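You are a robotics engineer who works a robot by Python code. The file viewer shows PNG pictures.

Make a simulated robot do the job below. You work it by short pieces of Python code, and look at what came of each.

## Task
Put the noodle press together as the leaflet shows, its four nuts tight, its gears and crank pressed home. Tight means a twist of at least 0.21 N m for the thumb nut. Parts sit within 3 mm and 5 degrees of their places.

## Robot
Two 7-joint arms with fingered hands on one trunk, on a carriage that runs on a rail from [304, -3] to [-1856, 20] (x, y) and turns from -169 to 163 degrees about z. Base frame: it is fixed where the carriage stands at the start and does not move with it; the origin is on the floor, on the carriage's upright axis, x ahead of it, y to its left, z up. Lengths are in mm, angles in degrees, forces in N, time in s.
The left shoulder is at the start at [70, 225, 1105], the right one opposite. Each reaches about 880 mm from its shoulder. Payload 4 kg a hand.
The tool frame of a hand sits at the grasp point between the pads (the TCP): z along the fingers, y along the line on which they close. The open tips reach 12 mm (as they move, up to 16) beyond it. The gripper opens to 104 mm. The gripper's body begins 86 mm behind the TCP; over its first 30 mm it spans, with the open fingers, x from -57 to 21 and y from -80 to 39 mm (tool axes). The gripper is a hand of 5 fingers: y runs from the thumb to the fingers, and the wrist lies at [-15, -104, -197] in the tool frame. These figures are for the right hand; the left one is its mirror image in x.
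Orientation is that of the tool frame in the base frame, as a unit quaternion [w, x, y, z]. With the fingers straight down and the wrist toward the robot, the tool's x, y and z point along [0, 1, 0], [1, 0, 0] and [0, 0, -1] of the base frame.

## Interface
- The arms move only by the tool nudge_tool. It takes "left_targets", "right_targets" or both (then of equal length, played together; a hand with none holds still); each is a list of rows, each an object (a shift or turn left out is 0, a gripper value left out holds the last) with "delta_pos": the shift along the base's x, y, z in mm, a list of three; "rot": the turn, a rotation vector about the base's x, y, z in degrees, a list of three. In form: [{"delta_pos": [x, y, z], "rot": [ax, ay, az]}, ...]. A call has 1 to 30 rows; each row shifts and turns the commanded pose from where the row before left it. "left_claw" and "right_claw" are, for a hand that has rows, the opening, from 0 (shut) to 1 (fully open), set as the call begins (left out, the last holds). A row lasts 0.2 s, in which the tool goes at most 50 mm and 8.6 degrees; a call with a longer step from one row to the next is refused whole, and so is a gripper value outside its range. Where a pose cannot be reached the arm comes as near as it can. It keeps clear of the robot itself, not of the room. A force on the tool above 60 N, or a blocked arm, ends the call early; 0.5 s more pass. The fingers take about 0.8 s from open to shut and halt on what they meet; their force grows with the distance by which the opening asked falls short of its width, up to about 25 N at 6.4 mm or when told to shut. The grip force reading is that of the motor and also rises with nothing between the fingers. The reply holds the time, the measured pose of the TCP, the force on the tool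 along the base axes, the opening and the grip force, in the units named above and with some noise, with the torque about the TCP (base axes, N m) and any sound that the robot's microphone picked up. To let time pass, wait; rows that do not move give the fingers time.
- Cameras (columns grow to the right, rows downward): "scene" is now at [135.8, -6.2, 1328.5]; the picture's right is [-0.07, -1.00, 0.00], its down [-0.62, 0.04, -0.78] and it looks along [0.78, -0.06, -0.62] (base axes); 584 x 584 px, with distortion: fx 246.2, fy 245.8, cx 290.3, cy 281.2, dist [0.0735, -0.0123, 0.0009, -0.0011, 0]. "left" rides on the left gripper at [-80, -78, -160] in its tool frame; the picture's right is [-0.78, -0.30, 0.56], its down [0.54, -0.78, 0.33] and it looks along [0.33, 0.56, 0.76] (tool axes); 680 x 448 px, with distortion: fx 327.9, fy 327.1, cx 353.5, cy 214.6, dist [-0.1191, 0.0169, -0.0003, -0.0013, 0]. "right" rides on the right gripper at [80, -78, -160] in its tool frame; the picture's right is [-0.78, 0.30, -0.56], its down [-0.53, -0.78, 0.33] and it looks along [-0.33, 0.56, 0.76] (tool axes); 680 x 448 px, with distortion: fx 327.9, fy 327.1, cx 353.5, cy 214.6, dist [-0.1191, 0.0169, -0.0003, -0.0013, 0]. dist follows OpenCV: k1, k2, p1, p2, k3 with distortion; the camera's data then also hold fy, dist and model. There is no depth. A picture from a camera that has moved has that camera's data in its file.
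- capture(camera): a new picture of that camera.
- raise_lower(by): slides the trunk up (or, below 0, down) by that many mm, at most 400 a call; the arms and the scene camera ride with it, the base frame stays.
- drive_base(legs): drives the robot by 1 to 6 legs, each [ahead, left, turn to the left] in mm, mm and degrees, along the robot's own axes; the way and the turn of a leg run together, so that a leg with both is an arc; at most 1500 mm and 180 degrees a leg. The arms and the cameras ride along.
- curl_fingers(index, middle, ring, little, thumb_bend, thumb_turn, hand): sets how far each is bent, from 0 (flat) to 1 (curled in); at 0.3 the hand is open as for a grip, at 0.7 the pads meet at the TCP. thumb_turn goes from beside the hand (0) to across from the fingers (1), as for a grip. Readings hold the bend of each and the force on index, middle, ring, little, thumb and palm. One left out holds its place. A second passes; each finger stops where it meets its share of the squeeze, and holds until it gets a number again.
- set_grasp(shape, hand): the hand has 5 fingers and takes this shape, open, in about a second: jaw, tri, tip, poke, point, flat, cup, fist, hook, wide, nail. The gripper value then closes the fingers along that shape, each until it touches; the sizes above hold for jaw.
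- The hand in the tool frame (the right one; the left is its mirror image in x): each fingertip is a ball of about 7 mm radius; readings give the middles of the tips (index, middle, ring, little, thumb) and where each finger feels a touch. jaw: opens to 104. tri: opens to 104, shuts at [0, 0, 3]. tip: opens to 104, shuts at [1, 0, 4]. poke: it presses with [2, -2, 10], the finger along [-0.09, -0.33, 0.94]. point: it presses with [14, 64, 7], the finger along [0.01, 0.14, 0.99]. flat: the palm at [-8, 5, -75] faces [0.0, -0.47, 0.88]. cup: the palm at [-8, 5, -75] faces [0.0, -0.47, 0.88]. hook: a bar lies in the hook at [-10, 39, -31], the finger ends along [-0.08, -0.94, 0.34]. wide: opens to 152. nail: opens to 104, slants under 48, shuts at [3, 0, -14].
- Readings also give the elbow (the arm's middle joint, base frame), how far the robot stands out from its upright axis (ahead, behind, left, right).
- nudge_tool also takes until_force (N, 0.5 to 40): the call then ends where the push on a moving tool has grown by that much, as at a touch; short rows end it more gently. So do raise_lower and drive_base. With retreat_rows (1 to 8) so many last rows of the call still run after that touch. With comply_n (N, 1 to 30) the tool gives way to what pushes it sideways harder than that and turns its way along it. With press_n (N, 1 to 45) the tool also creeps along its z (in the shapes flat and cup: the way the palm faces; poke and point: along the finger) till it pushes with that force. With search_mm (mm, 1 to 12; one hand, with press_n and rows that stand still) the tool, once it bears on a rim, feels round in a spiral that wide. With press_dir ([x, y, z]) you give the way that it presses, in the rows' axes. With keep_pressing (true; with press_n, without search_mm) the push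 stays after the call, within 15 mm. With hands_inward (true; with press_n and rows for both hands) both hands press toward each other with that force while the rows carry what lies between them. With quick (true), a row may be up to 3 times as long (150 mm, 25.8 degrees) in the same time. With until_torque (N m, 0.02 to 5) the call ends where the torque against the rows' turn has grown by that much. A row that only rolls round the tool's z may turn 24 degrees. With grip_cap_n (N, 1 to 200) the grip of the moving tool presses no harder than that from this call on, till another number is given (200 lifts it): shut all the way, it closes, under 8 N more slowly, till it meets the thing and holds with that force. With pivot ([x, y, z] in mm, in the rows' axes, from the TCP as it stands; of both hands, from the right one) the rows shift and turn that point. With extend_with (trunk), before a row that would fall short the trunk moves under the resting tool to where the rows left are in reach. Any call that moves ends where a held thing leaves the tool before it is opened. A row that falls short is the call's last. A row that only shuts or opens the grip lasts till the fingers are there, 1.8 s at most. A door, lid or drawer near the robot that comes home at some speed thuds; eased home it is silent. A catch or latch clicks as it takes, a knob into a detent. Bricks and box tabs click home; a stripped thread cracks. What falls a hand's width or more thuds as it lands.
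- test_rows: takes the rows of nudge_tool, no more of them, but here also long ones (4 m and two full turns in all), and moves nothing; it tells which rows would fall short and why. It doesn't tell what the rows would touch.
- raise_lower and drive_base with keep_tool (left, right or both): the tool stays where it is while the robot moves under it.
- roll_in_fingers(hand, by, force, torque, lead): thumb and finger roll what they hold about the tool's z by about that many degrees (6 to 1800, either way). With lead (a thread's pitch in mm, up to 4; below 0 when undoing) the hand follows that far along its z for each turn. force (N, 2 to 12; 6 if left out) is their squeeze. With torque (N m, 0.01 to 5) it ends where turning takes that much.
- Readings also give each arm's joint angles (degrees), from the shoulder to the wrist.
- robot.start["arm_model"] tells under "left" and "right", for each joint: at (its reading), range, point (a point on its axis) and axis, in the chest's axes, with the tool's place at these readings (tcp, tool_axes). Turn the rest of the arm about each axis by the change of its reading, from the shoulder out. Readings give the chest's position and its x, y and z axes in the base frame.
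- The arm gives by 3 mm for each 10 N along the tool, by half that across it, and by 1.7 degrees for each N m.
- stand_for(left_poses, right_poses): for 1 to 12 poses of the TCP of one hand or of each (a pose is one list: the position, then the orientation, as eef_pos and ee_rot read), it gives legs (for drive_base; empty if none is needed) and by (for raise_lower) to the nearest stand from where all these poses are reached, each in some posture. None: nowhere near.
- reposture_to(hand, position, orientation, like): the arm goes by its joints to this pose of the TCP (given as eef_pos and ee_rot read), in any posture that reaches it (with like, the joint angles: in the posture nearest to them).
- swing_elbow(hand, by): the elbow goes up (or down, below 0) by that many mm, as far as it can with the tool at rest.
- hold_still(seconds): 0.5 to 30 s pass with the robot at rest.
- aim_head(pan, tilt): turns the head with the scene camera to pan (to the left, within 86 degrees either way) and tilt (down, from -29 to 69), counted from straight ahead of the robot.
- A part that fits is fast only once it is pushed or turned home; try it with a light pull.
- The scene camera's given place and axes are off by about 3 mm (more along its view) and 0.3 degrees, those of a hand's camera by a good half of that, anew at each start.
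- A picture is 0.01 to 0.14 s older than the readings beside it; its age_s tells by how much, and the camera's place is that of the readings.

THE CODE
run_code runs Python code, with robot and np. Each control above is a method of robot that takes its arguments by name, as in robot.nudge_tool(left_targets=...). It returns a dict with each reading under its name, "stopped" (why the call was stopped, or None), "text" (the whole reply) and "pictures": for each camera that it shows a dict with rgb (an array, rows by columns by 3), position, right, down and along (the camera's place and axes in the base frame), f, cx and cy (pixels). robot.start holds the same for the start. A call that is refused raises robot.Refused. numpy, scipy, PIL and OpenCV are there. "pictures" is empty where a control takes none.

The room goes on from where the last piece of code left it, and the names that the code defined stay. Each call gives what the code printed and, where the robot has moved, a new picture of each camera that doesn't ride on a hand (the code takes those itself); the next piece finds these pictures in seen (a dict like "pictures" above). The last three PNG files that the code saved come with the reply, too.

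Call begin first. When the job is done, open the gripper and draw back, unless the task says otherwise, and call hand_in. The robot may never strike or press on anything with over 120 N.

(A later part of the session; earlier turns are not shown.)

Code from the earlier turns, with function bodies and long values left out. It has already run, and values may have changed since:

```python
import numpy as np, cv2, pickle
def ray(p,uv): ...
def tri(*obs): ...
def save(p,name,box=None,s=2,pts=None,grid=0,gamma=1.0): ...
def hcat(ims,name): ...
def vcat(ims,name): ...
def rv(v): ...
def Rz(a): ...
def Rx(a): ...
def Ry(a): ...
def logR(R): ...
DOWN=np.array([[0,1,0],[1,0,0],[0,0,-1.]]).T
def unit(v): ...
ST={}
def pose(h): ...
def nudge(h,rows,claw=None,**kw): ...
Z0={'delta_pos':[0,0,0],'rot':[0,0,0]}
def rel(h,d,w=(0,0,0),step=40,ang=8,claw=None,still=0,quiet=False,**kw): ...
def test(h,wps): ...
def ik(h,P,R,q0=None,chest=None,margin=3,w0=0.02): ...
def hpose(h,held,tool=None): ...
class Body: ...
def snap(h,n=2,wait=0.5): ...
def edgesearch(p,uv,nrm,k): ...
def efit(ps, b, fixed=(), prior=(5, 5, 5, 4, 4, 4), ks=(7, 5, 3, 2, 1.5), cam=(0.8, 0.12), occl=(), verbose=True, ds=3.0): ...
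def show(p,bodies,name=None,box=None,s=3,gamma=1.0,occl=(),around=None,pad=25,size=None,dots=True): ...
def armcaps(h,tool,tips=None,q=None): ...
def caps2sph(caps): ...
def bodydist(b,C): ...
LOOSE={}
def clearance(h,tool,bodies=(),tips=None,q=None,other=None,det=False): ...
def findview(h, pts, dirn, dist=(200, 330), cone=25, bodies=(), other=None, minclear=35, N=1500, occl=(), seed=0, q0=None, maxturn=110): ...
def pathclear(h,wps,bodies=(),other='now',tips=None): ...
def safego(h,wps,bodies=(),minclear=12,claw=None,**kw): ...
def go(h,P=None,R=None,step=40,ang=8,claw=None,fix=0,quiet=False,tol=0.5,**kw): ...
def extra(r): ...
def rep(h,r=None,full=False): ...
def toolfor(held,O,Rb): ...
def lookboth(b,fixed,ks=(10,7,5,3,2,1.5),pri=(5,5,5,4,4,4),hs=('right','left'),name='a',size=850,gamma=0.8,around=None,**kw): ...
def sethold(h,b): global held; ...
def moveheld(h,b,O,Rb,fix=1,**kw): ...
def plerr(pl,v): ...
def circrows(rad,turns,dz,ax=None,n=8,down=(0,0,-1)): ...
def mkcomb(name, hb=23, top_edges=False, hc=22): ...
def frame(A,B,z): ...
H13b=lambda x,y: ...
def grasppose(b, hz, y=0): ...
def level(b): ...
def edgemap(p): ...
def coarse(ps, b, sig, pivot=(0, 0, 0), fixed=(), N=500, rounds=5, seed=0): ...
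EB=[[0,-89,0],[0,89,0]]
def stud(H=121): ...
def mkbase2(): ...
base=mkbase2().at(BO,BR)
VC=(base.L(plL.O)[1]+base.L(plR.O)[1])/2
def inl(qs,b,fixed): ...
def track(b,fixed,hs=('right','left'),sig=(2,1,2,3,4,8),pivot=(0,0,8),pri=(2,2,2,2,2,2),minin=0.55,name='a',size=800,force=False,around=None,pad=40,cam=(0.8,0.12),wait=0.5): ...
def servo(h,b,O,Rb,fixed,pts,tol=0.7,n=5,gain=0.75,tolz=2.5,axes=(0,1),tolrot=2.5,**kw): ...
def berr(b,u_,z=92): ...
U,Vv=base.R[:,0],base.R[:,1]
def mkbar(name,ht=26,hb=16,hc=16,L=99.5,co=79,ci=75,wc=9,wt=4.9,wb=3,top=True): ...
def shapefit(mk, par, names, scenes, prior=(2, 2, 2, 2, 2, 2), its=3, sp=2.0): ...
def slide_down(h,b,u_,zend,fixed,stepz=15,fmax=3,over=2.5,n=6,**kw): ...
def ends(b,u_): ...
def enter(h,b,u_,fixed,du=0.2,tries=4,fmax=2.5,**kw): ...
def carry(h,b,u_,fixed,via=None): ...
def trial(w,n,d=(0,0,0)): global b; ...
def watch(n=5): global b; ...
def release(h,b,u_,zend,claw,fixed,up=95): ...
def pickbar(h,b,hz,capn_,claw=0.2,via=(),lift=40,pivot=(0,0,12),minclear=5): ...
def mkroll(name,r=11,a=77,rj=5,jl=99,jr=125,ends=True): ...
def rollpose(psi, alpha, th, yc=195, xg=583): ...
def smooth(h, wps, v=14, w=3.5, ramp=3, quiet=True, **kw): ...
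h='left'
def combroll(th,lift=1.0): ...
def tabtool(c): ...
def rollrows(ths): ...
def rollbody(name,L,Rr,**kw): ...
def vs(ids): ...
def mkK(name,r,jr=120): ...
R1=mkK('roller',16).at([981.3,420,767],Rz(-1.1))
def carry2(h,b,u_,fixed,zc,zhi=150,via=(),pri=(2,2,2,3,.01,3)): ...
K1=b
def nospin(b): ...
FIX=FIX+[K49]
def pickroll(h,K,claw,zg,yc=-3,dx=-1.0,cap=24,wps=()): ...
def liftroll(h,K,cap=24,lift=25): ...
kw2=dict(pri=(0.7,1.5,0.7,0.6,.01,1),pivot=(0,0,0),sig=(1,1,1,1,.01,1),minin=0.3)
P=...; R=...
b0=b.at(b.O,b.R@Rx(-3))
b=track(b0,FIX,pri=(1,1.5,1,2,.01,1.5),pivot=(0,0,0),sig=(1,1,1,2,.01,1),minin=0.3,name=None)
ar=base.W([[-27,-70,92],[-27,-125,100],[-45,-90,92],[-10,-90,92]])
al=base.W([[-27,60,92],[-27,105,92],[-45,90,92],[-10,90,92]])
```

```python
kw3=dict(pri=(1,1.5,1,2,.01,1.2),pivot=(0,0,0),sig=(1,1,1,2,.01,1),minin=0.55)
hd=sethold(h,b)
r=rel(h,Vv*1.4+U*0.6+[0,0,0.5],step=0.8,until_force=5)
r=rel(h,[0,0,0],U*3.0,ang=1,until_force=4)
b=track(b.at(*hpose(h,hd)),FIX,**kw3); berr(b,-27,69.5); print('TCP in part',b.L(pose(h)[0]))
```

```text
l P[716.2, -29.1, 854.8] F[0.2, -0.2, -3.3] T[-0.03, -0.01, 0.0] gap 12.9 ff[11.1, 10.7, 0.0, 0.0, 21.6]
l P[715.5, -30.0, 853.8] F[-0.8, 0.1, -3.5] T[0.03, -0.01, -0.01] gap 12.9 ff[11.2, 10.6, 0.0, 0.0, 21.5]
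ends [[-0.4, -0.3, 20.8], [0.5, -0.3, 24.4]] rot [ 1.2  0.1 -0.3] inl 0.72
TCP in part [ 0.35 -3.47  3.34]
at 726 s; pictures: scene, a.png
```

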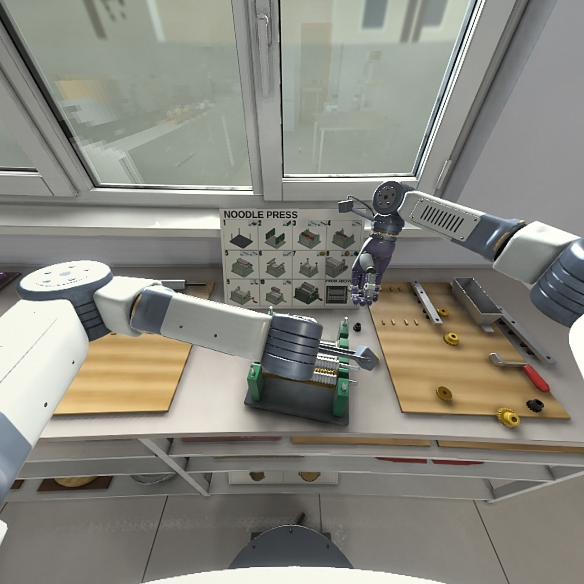

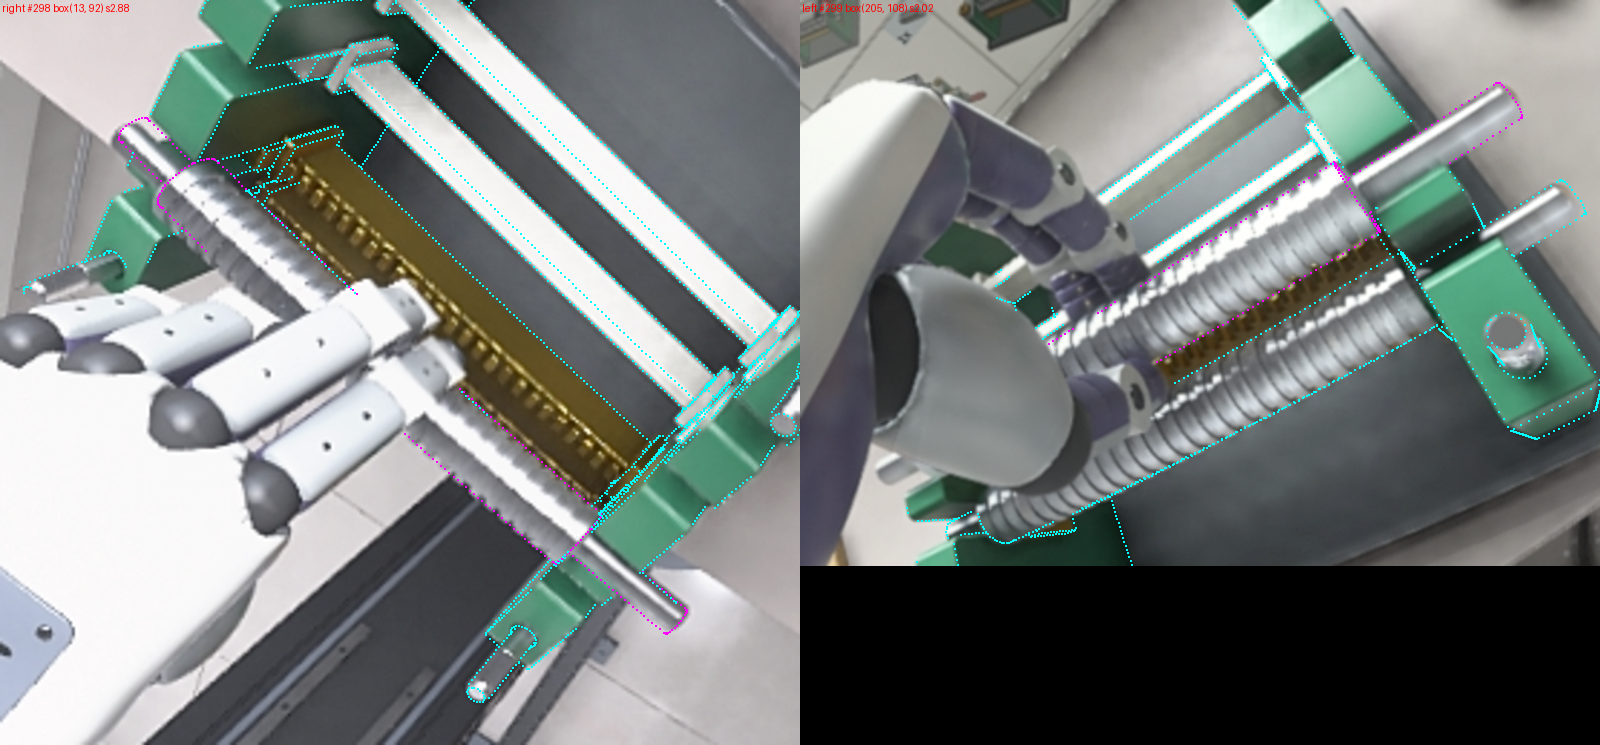

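```python
hd=sethold(h,b); P0,R0=pose(h)
Rb=base.R@Ry(25); O=base.W([-27,VC,88])
P,R=toolfor(hd,O,Rb); print(test(h,[(P,R)])[:60],clearance(h,(P,R),[],q=ik(h,P,R)[0],other=armcaps('right',pose('right'),q=ST['right_joint angles']),det=True))
r=go(h,P,R,step=1,ang=2.5,until_force=4)
b=track(b.at(*hpose(h,hd)),FIX,name='b',**kw3); berr(b,-27,69.5); print('TCP in part',b.L(pose(h)[0]))
if not r['stopped']:
    hd=sethold(h,b); r=rel(h,[0,0,-14],step=2,until_force=3)
    b=track(b.at(*hpose(h,hd)),FIX,**kw3); berr(b,-27,69.5); print('TCP in part',b.L(pose(h)[0]))
```

```text
every row is in reach
left fingertips at the last pose, as n {}
l P[717.2, -29.9, 850.8] F[0.8, 2.5, -3.3] T[0.01, -0.04, 0.02] gap 13.0 ff[10.8, 12.3, 0.1, 0.0, 21.7]
ends [[-0.9, -0.1, 17.5], [1.3, -0.1, 21.8]] rot [ 1.5 24.8 -0.4] inl 0.72
TCP in part [ 0.1  -3.69  3.53]
l P[718.5, -28.2, 842.2] F[1.5, -0.2, -2.4] T[0.03, -0.03, 0.01] gap 13.5 ff[10.8, 12.6, 0.0, 0.0, 22.5]
   STOP=stopped in row 6 (left hand) by asked force :: 
ends [[-0.0, 0.1, 9.9], [-0.1, 0.1, 13.4]] rot [ 1.1 24.7  0.3] inl 0.84
TCP in part [ 1.63 -3.4   3.64]
at 731 s; pictures: scene, b.png, a.png
```

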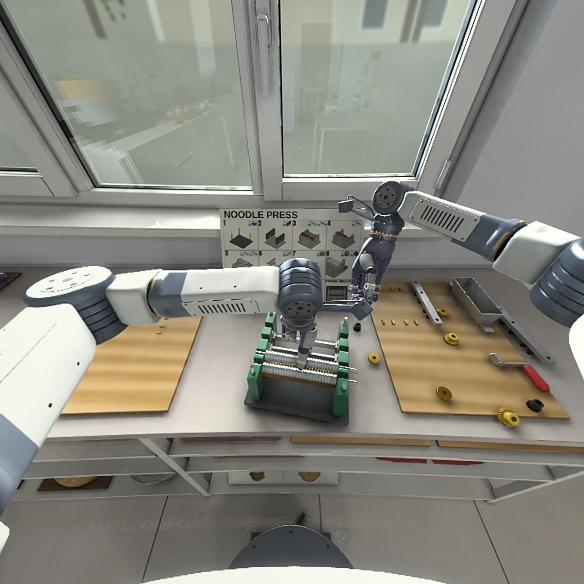

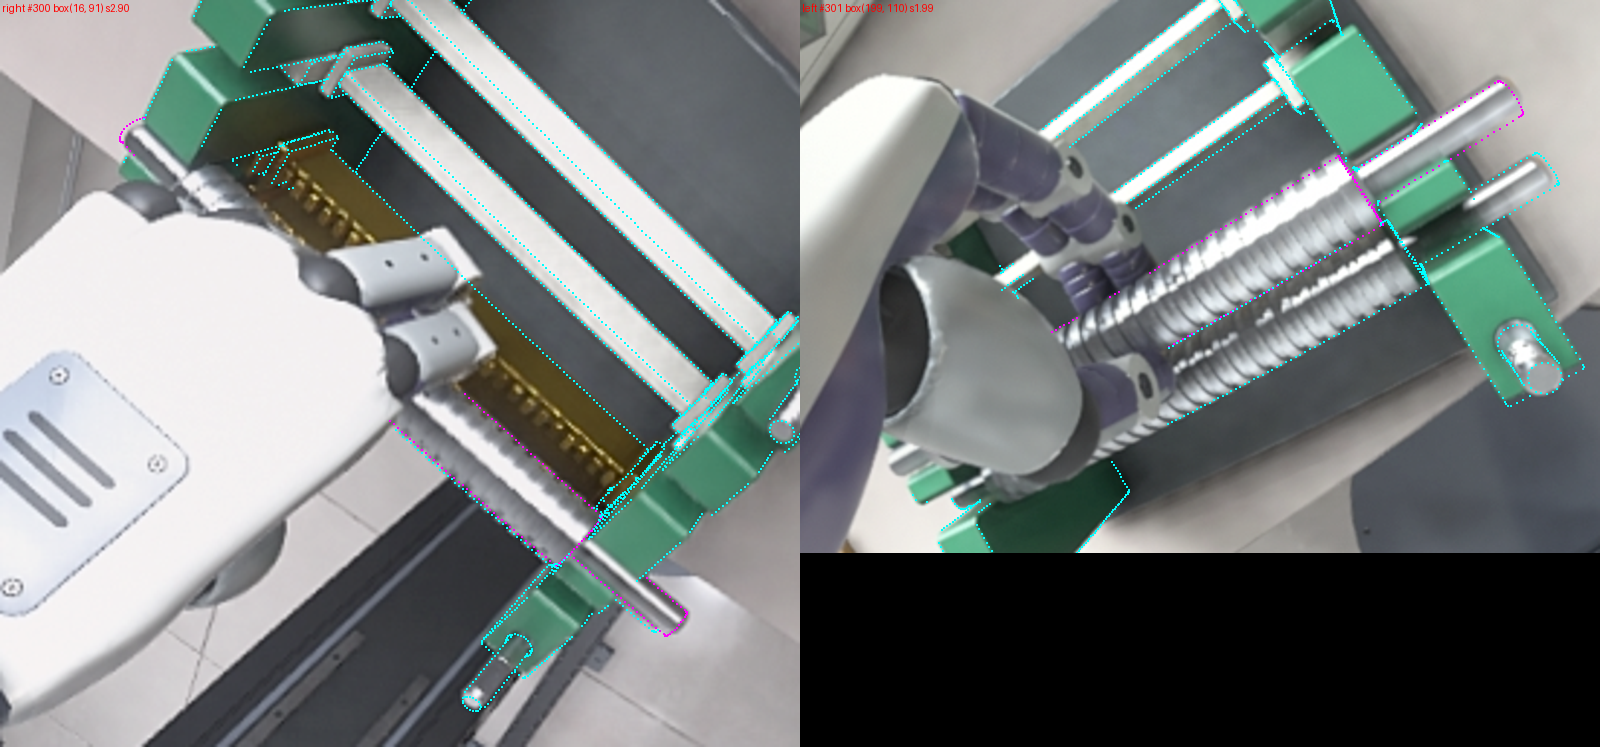

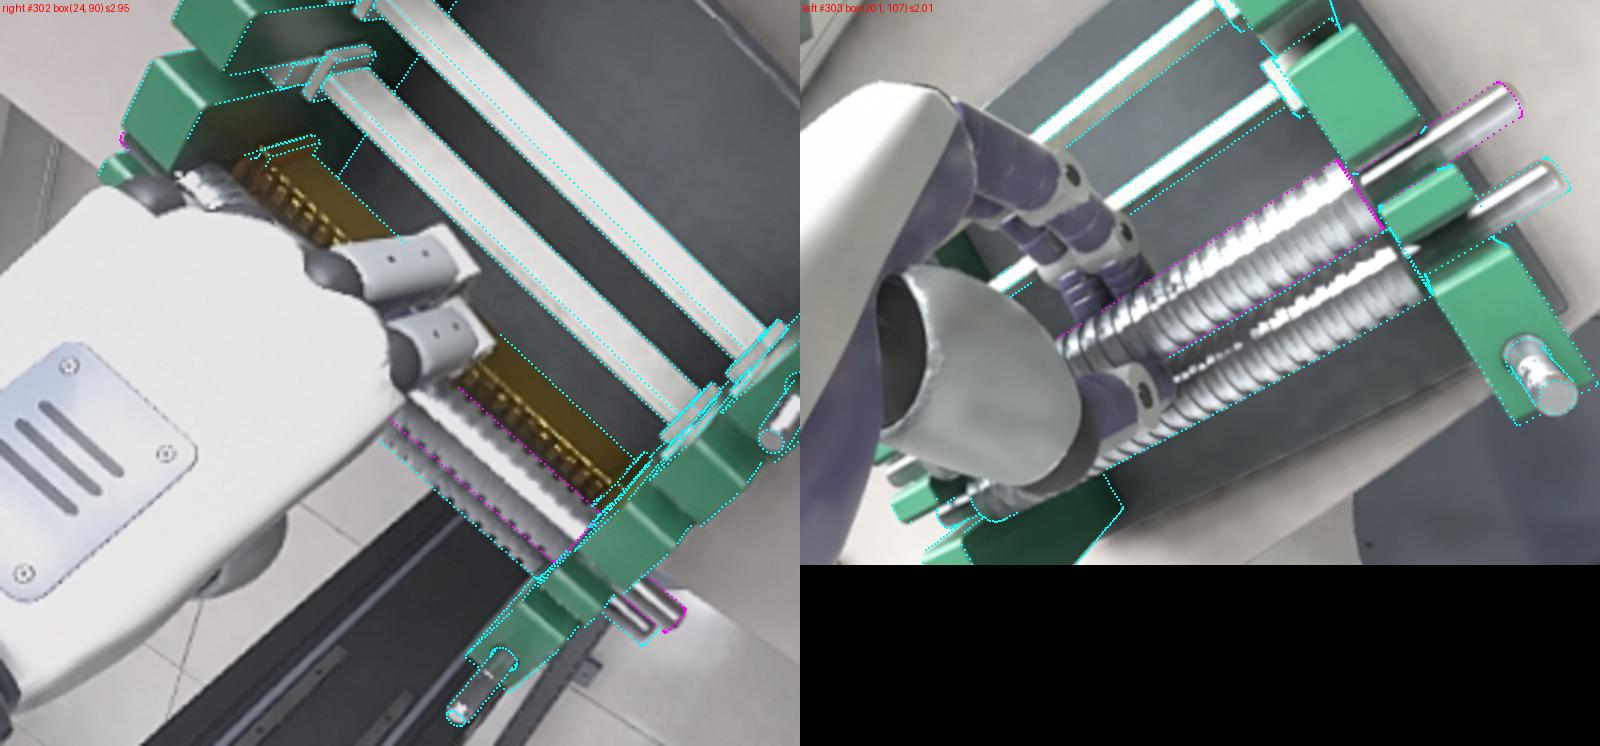

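```python
r=rel(h,[0,0,1.5],step=1.5,quiet=True)
r=nudge(h,[Z0]*3,claw=0.22); rep(h,r)
P,R=pose(h)
r=rel(h,-R[:,2]*25,step=4,quiet=True,until_force=4); rep(h,r)
if not r['stopped']:
    go(h,P+[0,0,85],base.R@DOWN,step=15,ang=5,quiet=True)
    b=track(b.at(base.W([-27,VC,69.5]),base.R),FIX,pri=(1,1,2,1,.01,.5),pivot=(0,0,0),sig=(1,1,2,1,.01,1)); berr(b,-27,69.5)
```

```text
l P[716.9, -29.5, 844.1] F[0.7, -0.1, 0.8] T[0.0, -0.01, 0.01] gap 25.3 ff[0.6, 0.0, 0.1, 0.0, 0.1]
l P[730.0, -31.4, 866.4] F[0.3, 0.2, -0.7] T[0.0, -0.02, -0.01] gap 24.0 ff[0.1, 0.1, 0.1, 0.0, 0.0]
ends [[-0.7, 0.3, -0.0], [-1.4, 0.3, 0.9]] rot [ 0.3 -0.   0.2] inl 0.79
at 737 s; pictures: scene, a.png
```

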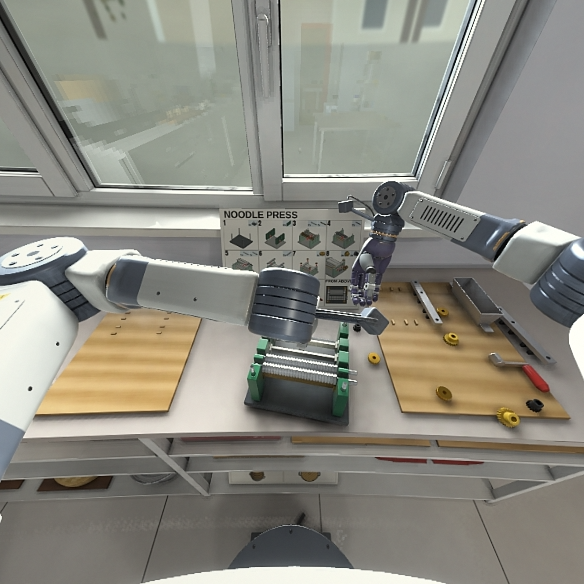

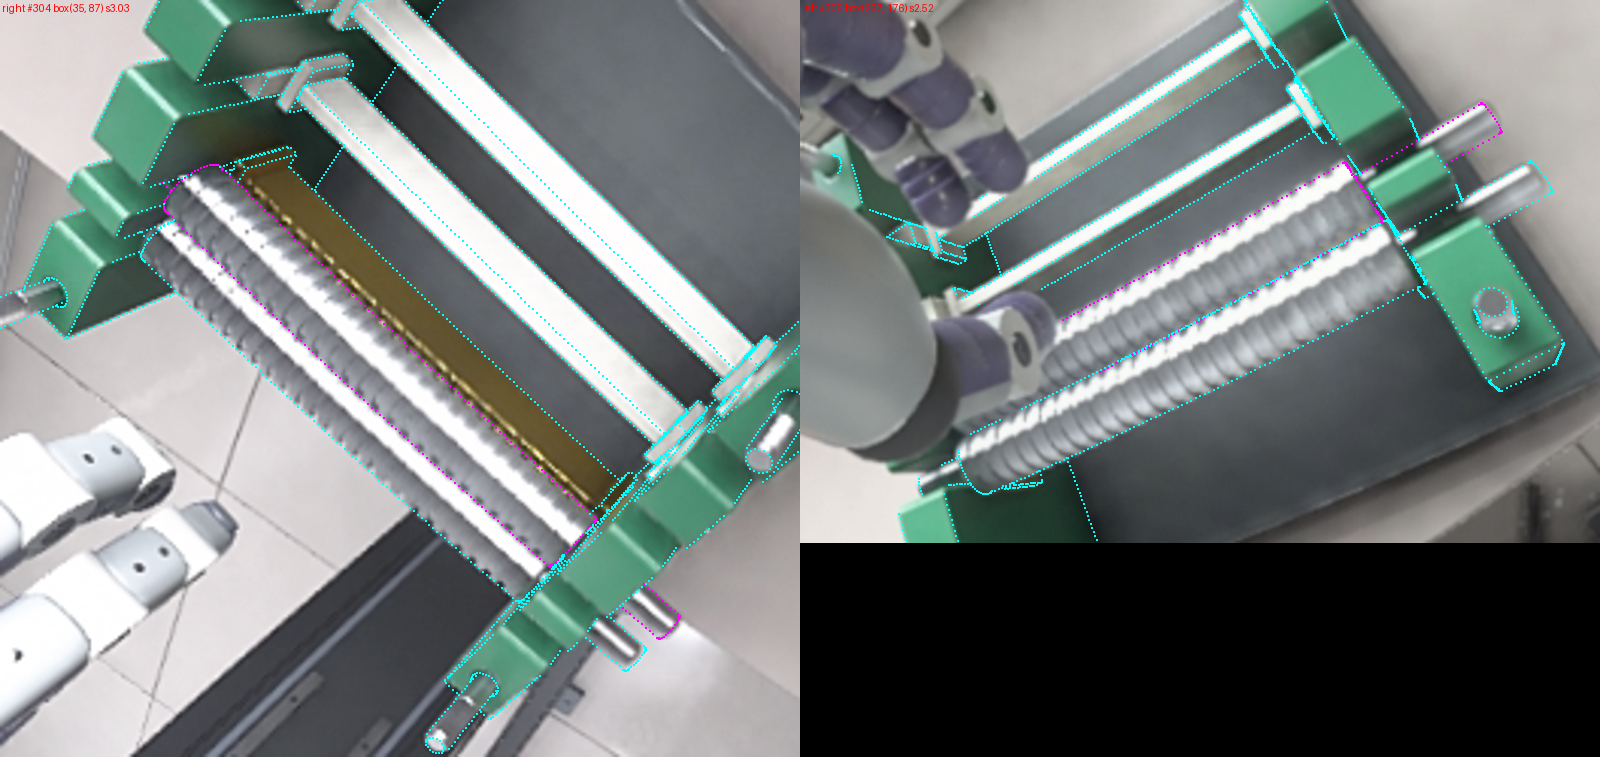

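```python
K27=nospin(b); FIX=FIX+[K27]
P,R=pose(h)
R1=pickroll(h,R1,0.37,765.5,yc=-1.5,dx=-1.0,wps=[(P+[30,200,10],R)])
if pose(h)[0][2]<767.8: R1h=liftroll(h,R1,cap=25)
```

```text
path {'base': 50.3, 'leftparts': 58.6} ikerr 0.0 q [ 77.  59. -80.  74.  73. -52.  18.]
[980.96 420.85 767.  ] [ 0.01 -0.   -0.93] 0.93 [-1.49 -4.77 37.9 ]
l P[978.2, 419.7, 765.9] F[0.3, 0.6, -1.0] T[0.0, -0.01, -0.02] gap 39.2 ff[0.0, 0.0, 0.0, 0.0, 0.0]
[-2.75 -1.19 -1.1 ]
l P[979.0, 419.7, 763.3] F[0.7, 0.2, -1.3] T[0.02, 0.02, 0.01] gap 24.2 ff[12.6, 11.8, 0.0, 0.0, 23.9]
   j[67.0, 55.5, -77.9, 68.9, 69.6, -43.1, 17.8] z[-0.003, 0.0, -1.0] y[1.0, -0.02, -0.003] elbow[564.7, 488.4, 1026.6]
   tips[[-8.8, 22.6, 4.1], [9.8, 22.1, 4.2], [24.7, -4.7, -64.9], [37.0, -5.6, -69.6], [-0.7, -17.5, 2.3]]
l P[979.8, 418.6, 790.4] F[0.1, -0.2, -4.5] T[0.01, 0.0, -0.01] gap 24.1 ff[12.0, 12.1, 0.0, 0.1, 23.6]
TCP in part [-1.61 -1.83 -3.53] [ 0.4  -0.17 -1.07] 0.91
at 752 s; pictures: scene, b.png, a.png
```

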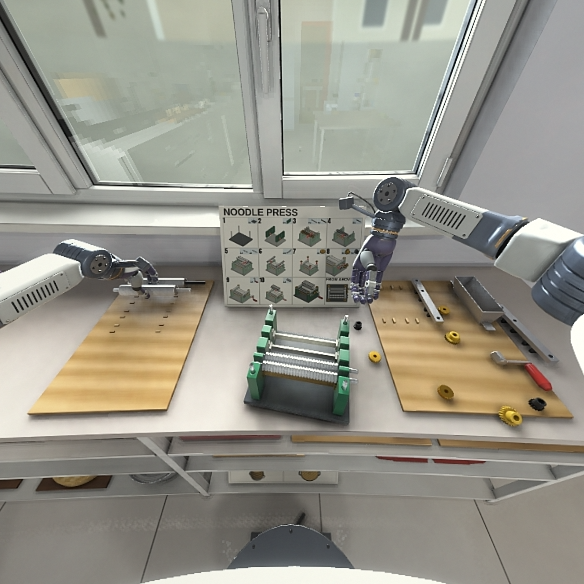

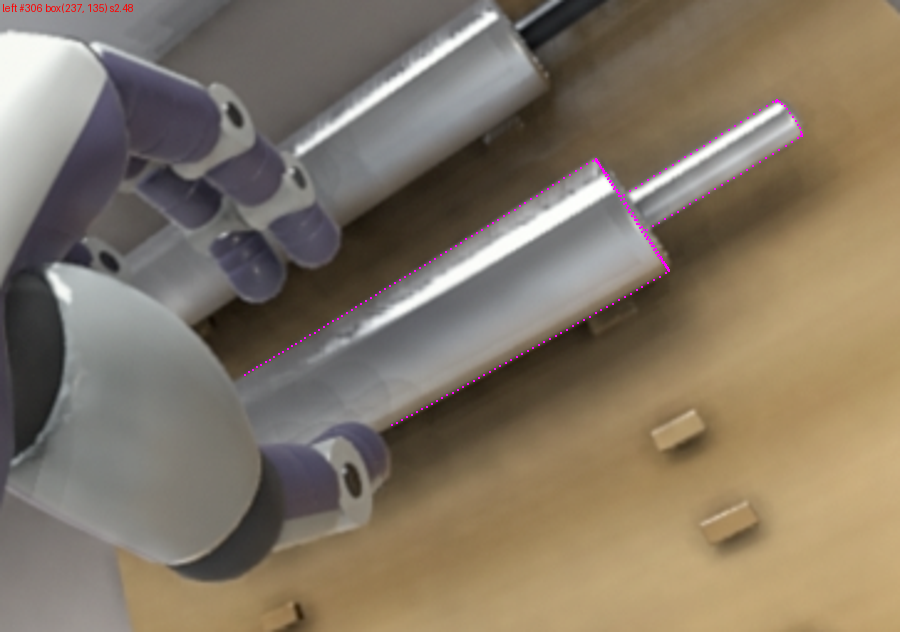

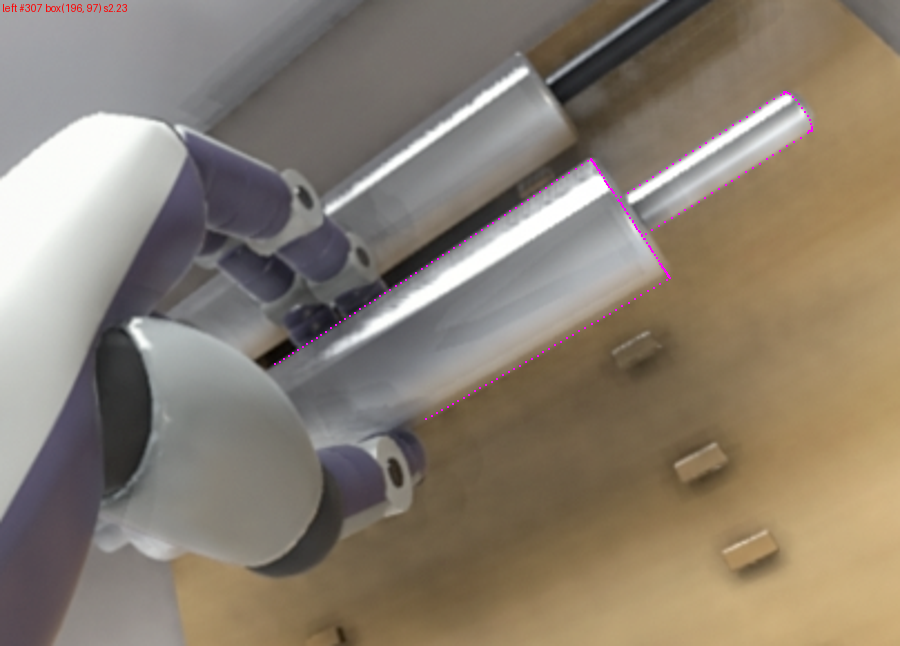

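```python
kw2=dict(pri=(1,1.5,1,0.8,.01,1),pivot=(0,0,0),sig=(1,1,1,1,.01,1),minin=0.4)
b=carry2(h,nospin(R1h),13,FIX,118,zhi=152,via=[(pose(h)[0]+[-40,0,45],pose(h)[1]),([830,400,890],pose(h)[1])],pri=(1.5,2,1.5,1,.01,1.5))
b=servo(h,nospin(b),base.W([13,VC+0.3,112]),base.R,FIX,EB,tol=0.7,n=3,**kw2)
print(b.ok); berr(b,13,69.5); print('TCP in part',b.L(pose(h)[0]))
```

```text
path {'room': 58.0, 'leftparts': 14.0, 'base': 35.9, 'plate': 43.6, 'cutter2': 28.3, 'cutter': 40.8, 'scraper': 49.3, 'comb': 49.2} ikerr 0.0 q [ 76.  20. -84. 121.  43. -95.  85.]
l P[755.4, -34.1, 873.4] F[0.8, -0.7, -1.5] T[0.22, -0.04, -0.02] gap 10.9 ff[10.9, 8.0, 12.8, 0.0, 20.0]
coarse [-3.4 -0.8 -3.  -4.5 -0.  -7.1]
inliers 0.29, after search 0.32
ends [[-11.5, 1.5, 52.1], [9.0, -0.2, 39.1]] rot [-4.2 -0.1 -6.6] inl 0.32
TCP in part [ 1.19 -0.87 -0.6 ]
coarse [-0.5 -0.2 -0.6  1.  -0.  -1.6]
inliers 0.39, after search 0.34
cmd [ 1.  -0.3 -2.4] [ 3.1 -0.8  5. ] err [[-2.1, 0.1, 4.7], [1.7, -0.0, -0.6]] rot [-1.7  0.3 -1.2] inl 0.39 F [ 0.3 -0.4 -3.9]
coarse [-2.5 -3.1  1.1  4.7  0.  -3.4]
inliers 0.39, after search 0.33
cmd [ 0.2 -0.1 -1.6] [ 1.2 -0.5  0.9] err [[-1.6, 0.4, 2.2], [0.5, 0.3, -2.5]] rot [-1.5 -0.1 -0.7] inl 0.39 F [-0.3  0.6 -3.9]
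coarse [ 0.3  1.3 -0.2  0.2  0.   0.7]
inliers 0.34, after search 0.40
cmd [ 0.4 -0.4  0.1] [ 1.1 -0.2  0.5] err [[1.4, 1.7, -3.7], [0.5, 1.7, -2.5]] rot [0.4 0.1 0.3] inl 0.40 F [-1.   0.8 -4.3]
False
ends [[1.4, 2.0, 38.8], [0.5, 2.0, 40.0]] rot [0.4 0.1 0.3] inl 0.40
TCP in part [-1.3  -3.57  2.32]
at 770 s; pictures: scene, a.png
```

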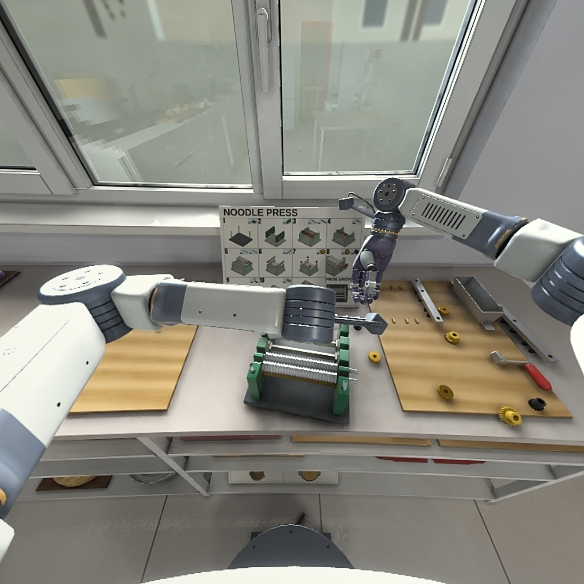

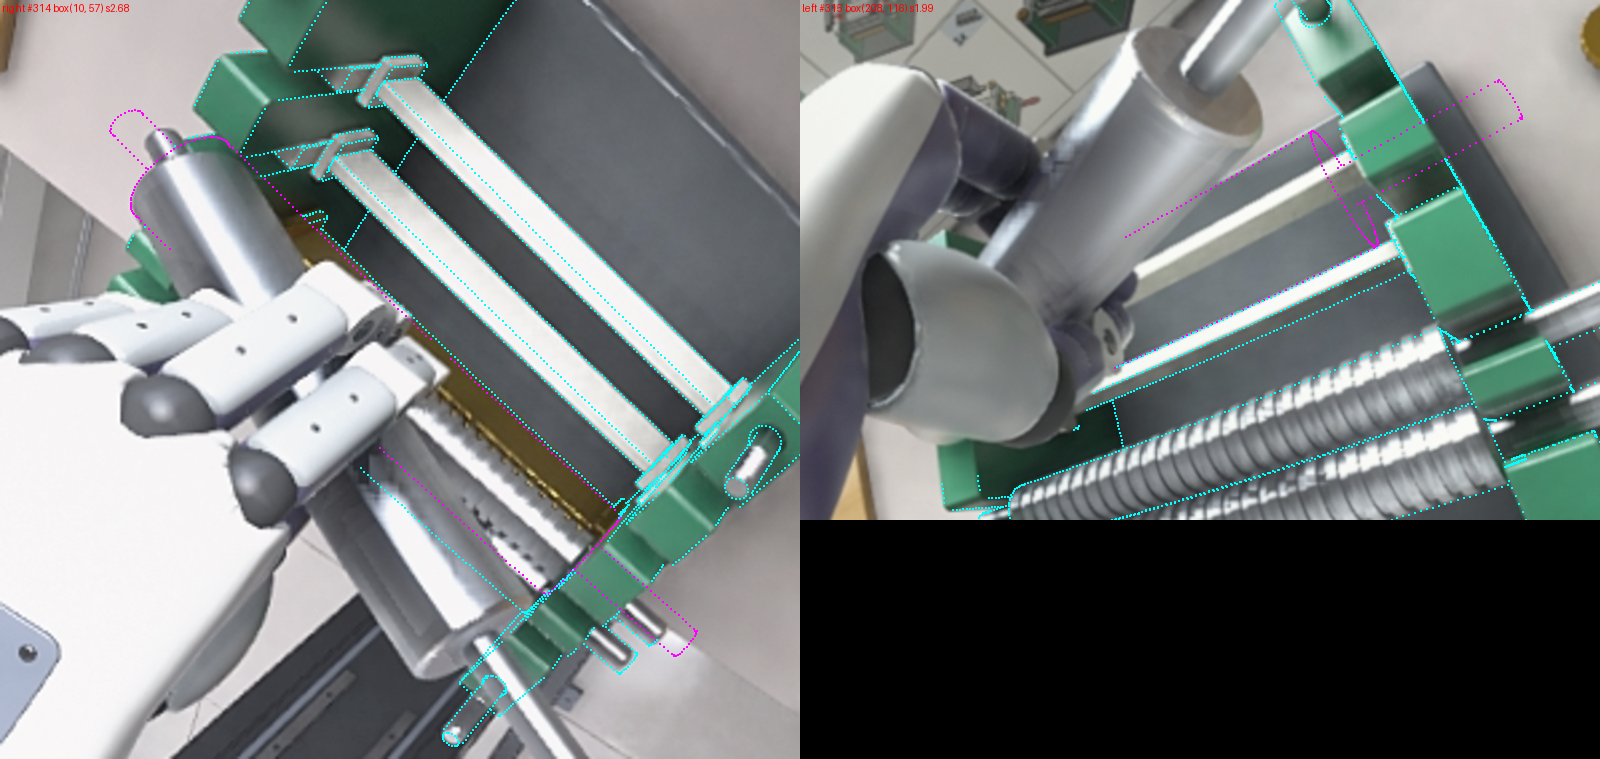

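```python
rep(h,full=True); print(ST['left_finger touches'] if 'left_finger touches' in ST else [k for k in ST if k.startswith('left')])
pr,pl=snap('right'),snap('left',2,0)
_,(qr,ql)=efit([pr,pl],None,FIX,verbose=True)
save(qr,'a',s=2,grid=50); save(ql,'b',s=2,grid=50)
```

```text
l P[754.9, -34.9, 869.8] F[-1.0, 0.8, -4.3] T[0.03, -0.02, 0.01] gap 11.4 ff[11.6, 9.4, 9.6, 0.0, 20.8]
   j[78.2, 15.0, -86.3, 117.7, 42.5, -103.1, 89.7] z[0.016, 0.083, -0.996] y[0.997, -0.08, 0.009] elbow[696.1, 285.9, 1037.7]
   tips[[-8.0, 7.9, 1.0], [9.6, 7.0, 0.8], [24.6, -3.6, -66.1], [36.9, -4.7, -69.8], [1.6, -2.9, 0.1]]
['left_eef_pos', 'left_ee_rot', 'left_wrist_force', 'left_torque', 'left_finger_gap', 'left_grasp_force', 'left_shape', 'left_bend', 'left_finger forces', 'left_fingertips', 'left_joint angles', 'left_elbow', "left joints allow a turn about the tool's z of", 'left_mean force', 'left_touch']
efit d  sd  inl 0/0 fixed 1176/1797 cam [[0.1, -0.6, 0.9, 0.0, 0.1, -0.0], [-0.1, 0.3, 1.3, -0.1, -0.1, -0.1]]
at 771 s; pictures: scene, a.png, b.png
```

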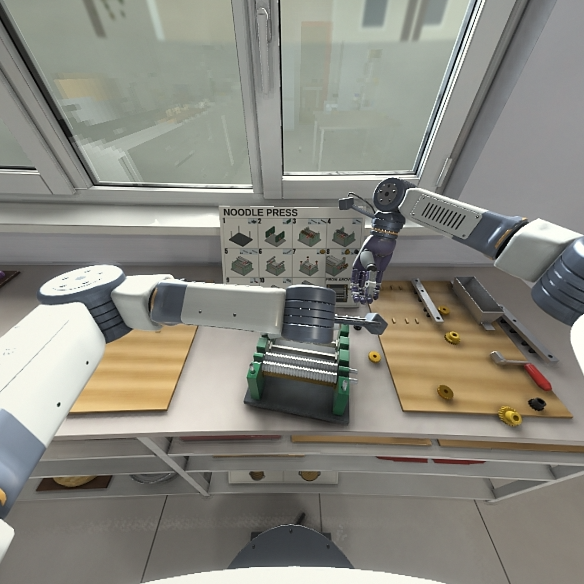

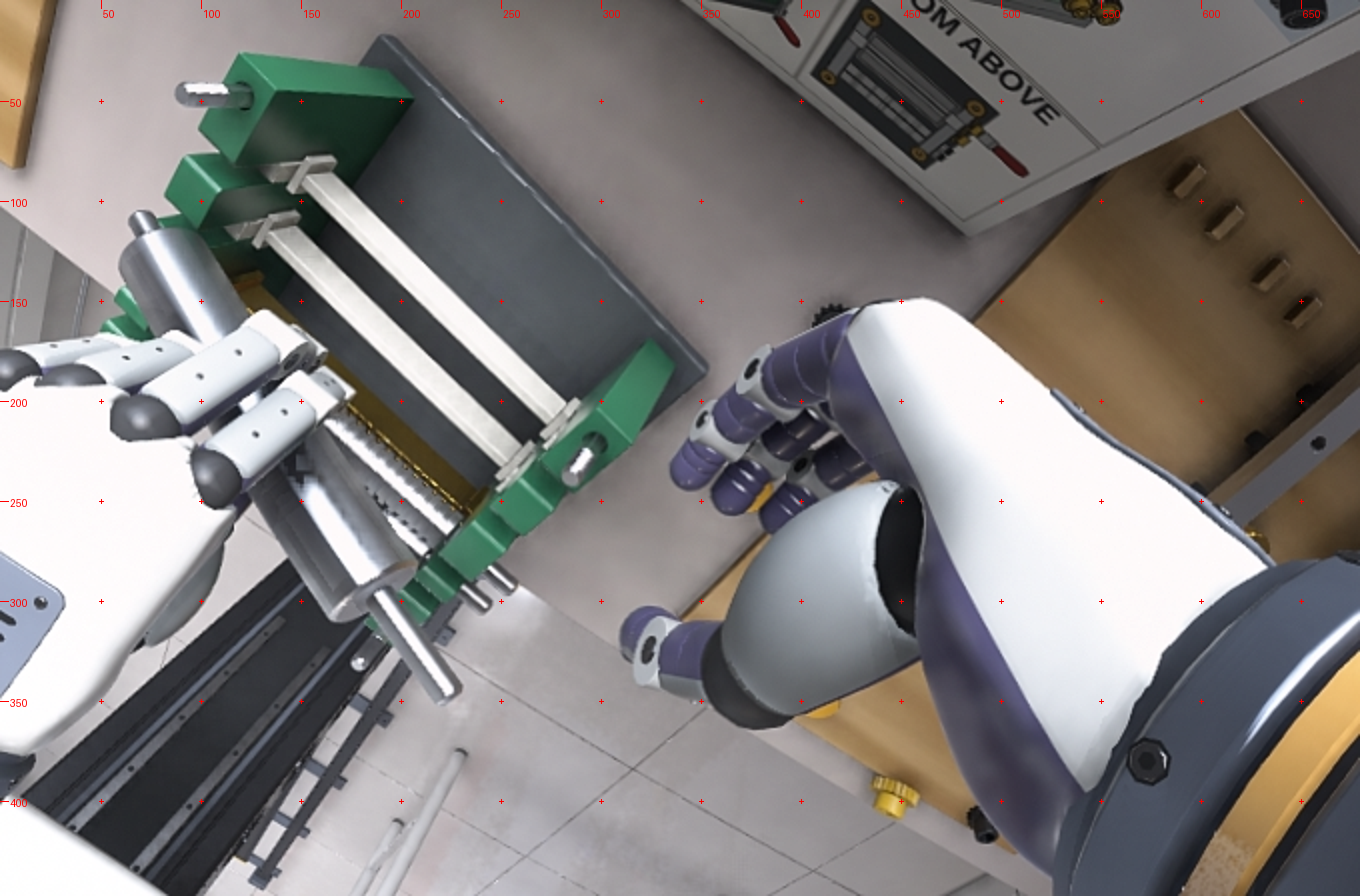

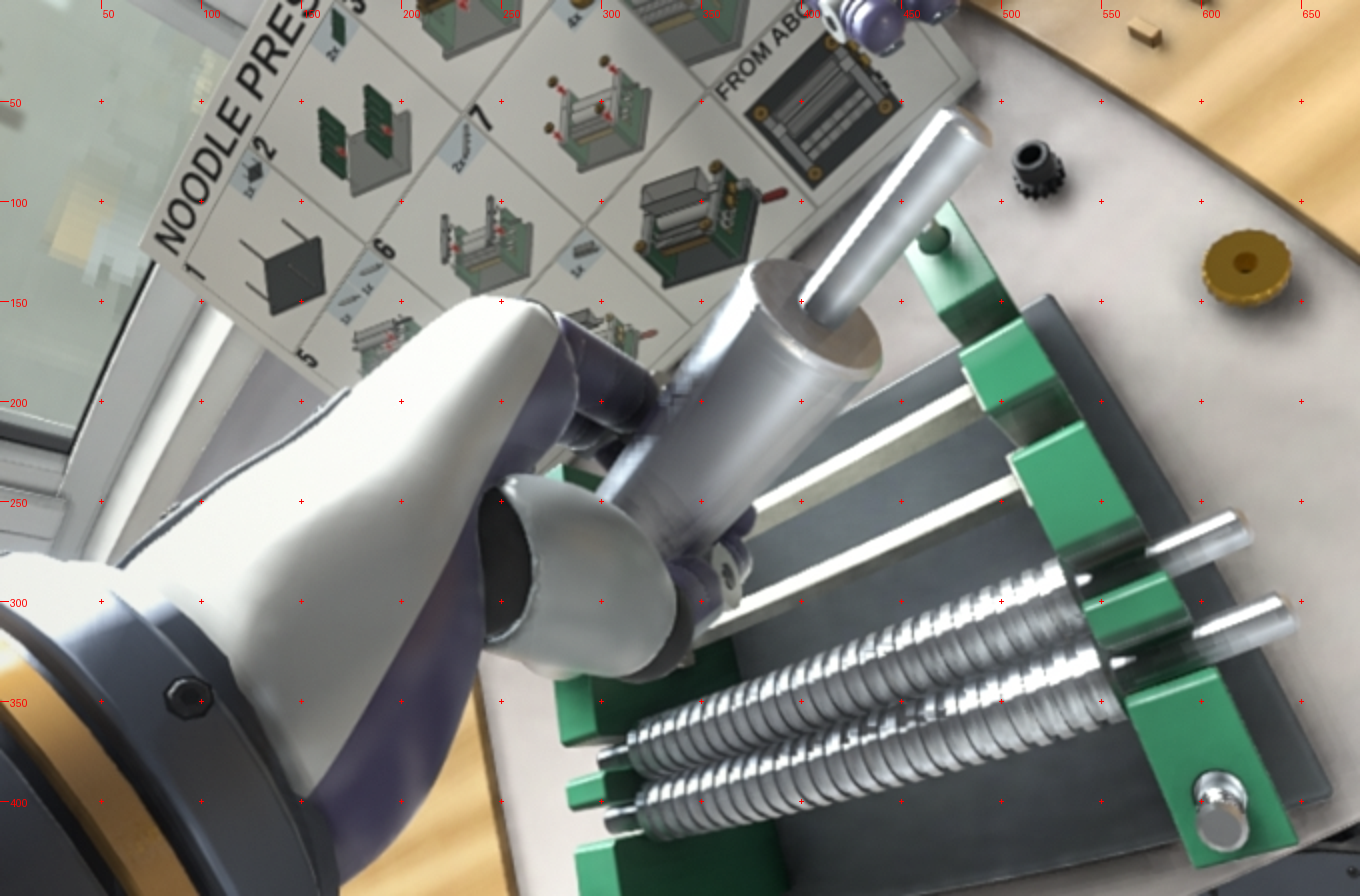

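```python
A,e1=tri((qr,(225.5,346)),(ql,(484,63.5))); B,e2=tri((qr,(186,295)),(ql,(406,156))); print(base.L(A),e1,base.L(B),e2)
o,d=ray(qr,(69.5,107)); ts=np.arange(150,450,.2); X=o+ts[:,None]*d; dd=np.abs(np.linalg.norm(X-A,axis=1)-221)+0.2*np.linalg.norm(np.cross(X-A,unit(B-A)),axis=1); Lp=X[dd.argmin()]; print(base.L(Lp),dd.min())
y=unit(Lp-A); b0=nospin(R1.at(A+120*y,np.array([[1,0,0],y,[0,0,1]]).T))
b=track(b0,FIX,pri=(2,2,2,2,.01,2),pivot=(0,0,0),sig=(1,1,1,2,.01,1),wait=0); berr(b,13,69.5); print('TCP in part',b.L(pose(h)[0]),ST['left_touch'])
```

```text
[  25.91 -107.78  177.38] [0.01 0.03] [ 22.78 -68.51 164.26] [0.35 0.58]
[ 11.29  98.97 100.75] 1.5046577349617152
ends [[10.2, 10.0, 97.8], [-2.7, -2.1, 34.5]] rot [-20.8  -0.7   4.4] inl 0.78
TCP in part [ -4.57   3.85 -24.72] [[-6.9, 19.1, -22.1], [10.3, 11.5, -6.5], [25.5, 6.9, -36.2], None, [0.9, -9.1, -21.5]]
at 771 s; pictures: a.png
```

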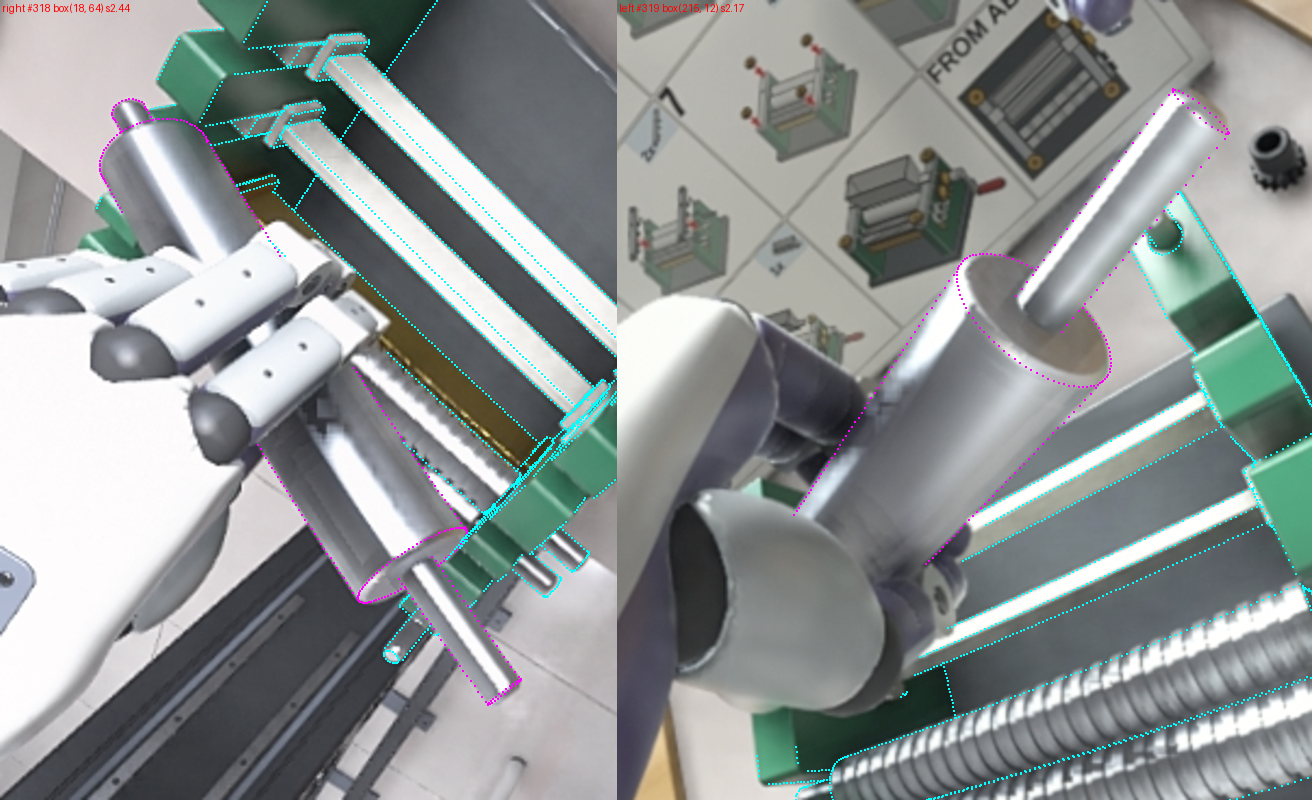

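```python
hd=sethold(h,b); P,R=pose(h)
r=smooth(h,[(P+[0,0,45],R)],v=8)
Rb=Rz(-1)@Ry(0)
b1=b.at(*hpose(h,hd))
Pa,Ra=toolfor(hd,base.W([13,60,190]),base.R)
Pb,Rb_=toolfor(hd,np.array([850,400,900.]),Rb); Pc,Rc=toolfor(hd,np.array([870.3,421.5,812.]),Rb)
wps=[(Pa,Ra),(Pb,Rb_),(Pc,Rc)]
print(test(h,wps)[:300]); pathclear(h,wps,FIX)
```

```text
every row is in reach
left fingertips at the last pose, as now bent (base frame): [[871.0, 421.0, 786.0], [870.0, 433.0, 792.0], [858.0, 419.0, 859.0], [857.0, 428.0, 868.0], [861.0, 426.0, 789.0]]
path {'base': 56.8, 'plate': 55.7, 'leftparts': -10.8, 'room': 33.2} ikerr 0.0 q [  85.   68. -108.  105.   32.  -61.   54.]
at 773 s; pictures: scene
```

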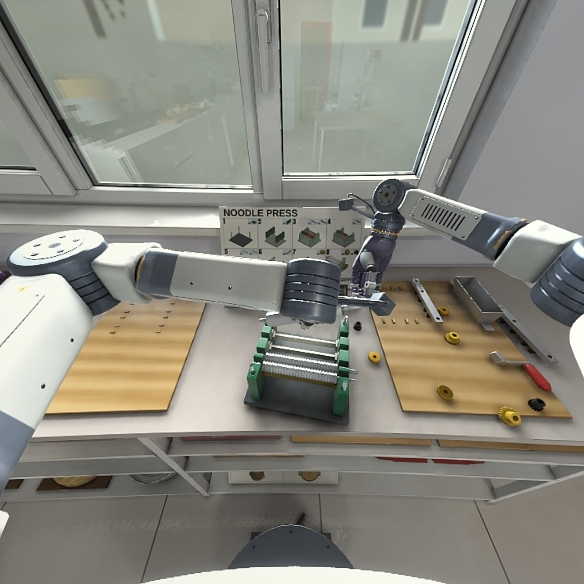

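```python
LOOSE['leftparts']=Body('leftparts').box([1025,270,742],[1065,525,785],False)
r=smooth(h,wps,v=16,w=3); rep(h,r,True)
b=track(b.at(*hpose(h,hd)),[],hs=(h,),pri=(1,2,1,1,.01,1),size=1000,pivot=(0,0,0),sig=(1,1,2,3,.01,2),pad=90); print(b.O,'TCP in part',b.L(pose(h)[0]),logR(b.R),'%.2f'%b.score)
save(b.qs[0],'b',s=2,pts=[K1.W([s1*11,s2*60,-6]) for s1 in(-1,1) for s2 in (-1,1)])
```

```text
l P[862.6, 426.0, 788.1] F[-0.3, -0.5, -4.0] T[0.01, 0.0, 0.03] gap 5.0 ff[7.5, 16.1, 10.3, 0.0, 11.5]
   j[93.2, 66.5, -119.3, 105.4, 32.5, -58.5, 58.3] z[0.016, 0.436, -0.9] y[1.0, 0.009, 0.022] elbow[521.6, 524.1, 1110.8]
   tips[[-7.2, 3.9, 1.3], [8.5, 2.9, -0.5], [24.6, -3.6, -66.1], [36.9, -4.7, -69.8], [0.9, -2.7, 0.9]]
coarse [ 0.3  1.   1.9 -4.2  0.   1.2]
inliers 0.17, after search 0.65
[866.7  422.93 815.42] TCP in part [ -4.09   4.73 -26.88] [-3.72  0.01  0.06] 0.65
at 785 s; pictures: scene, a.png, b.png
```

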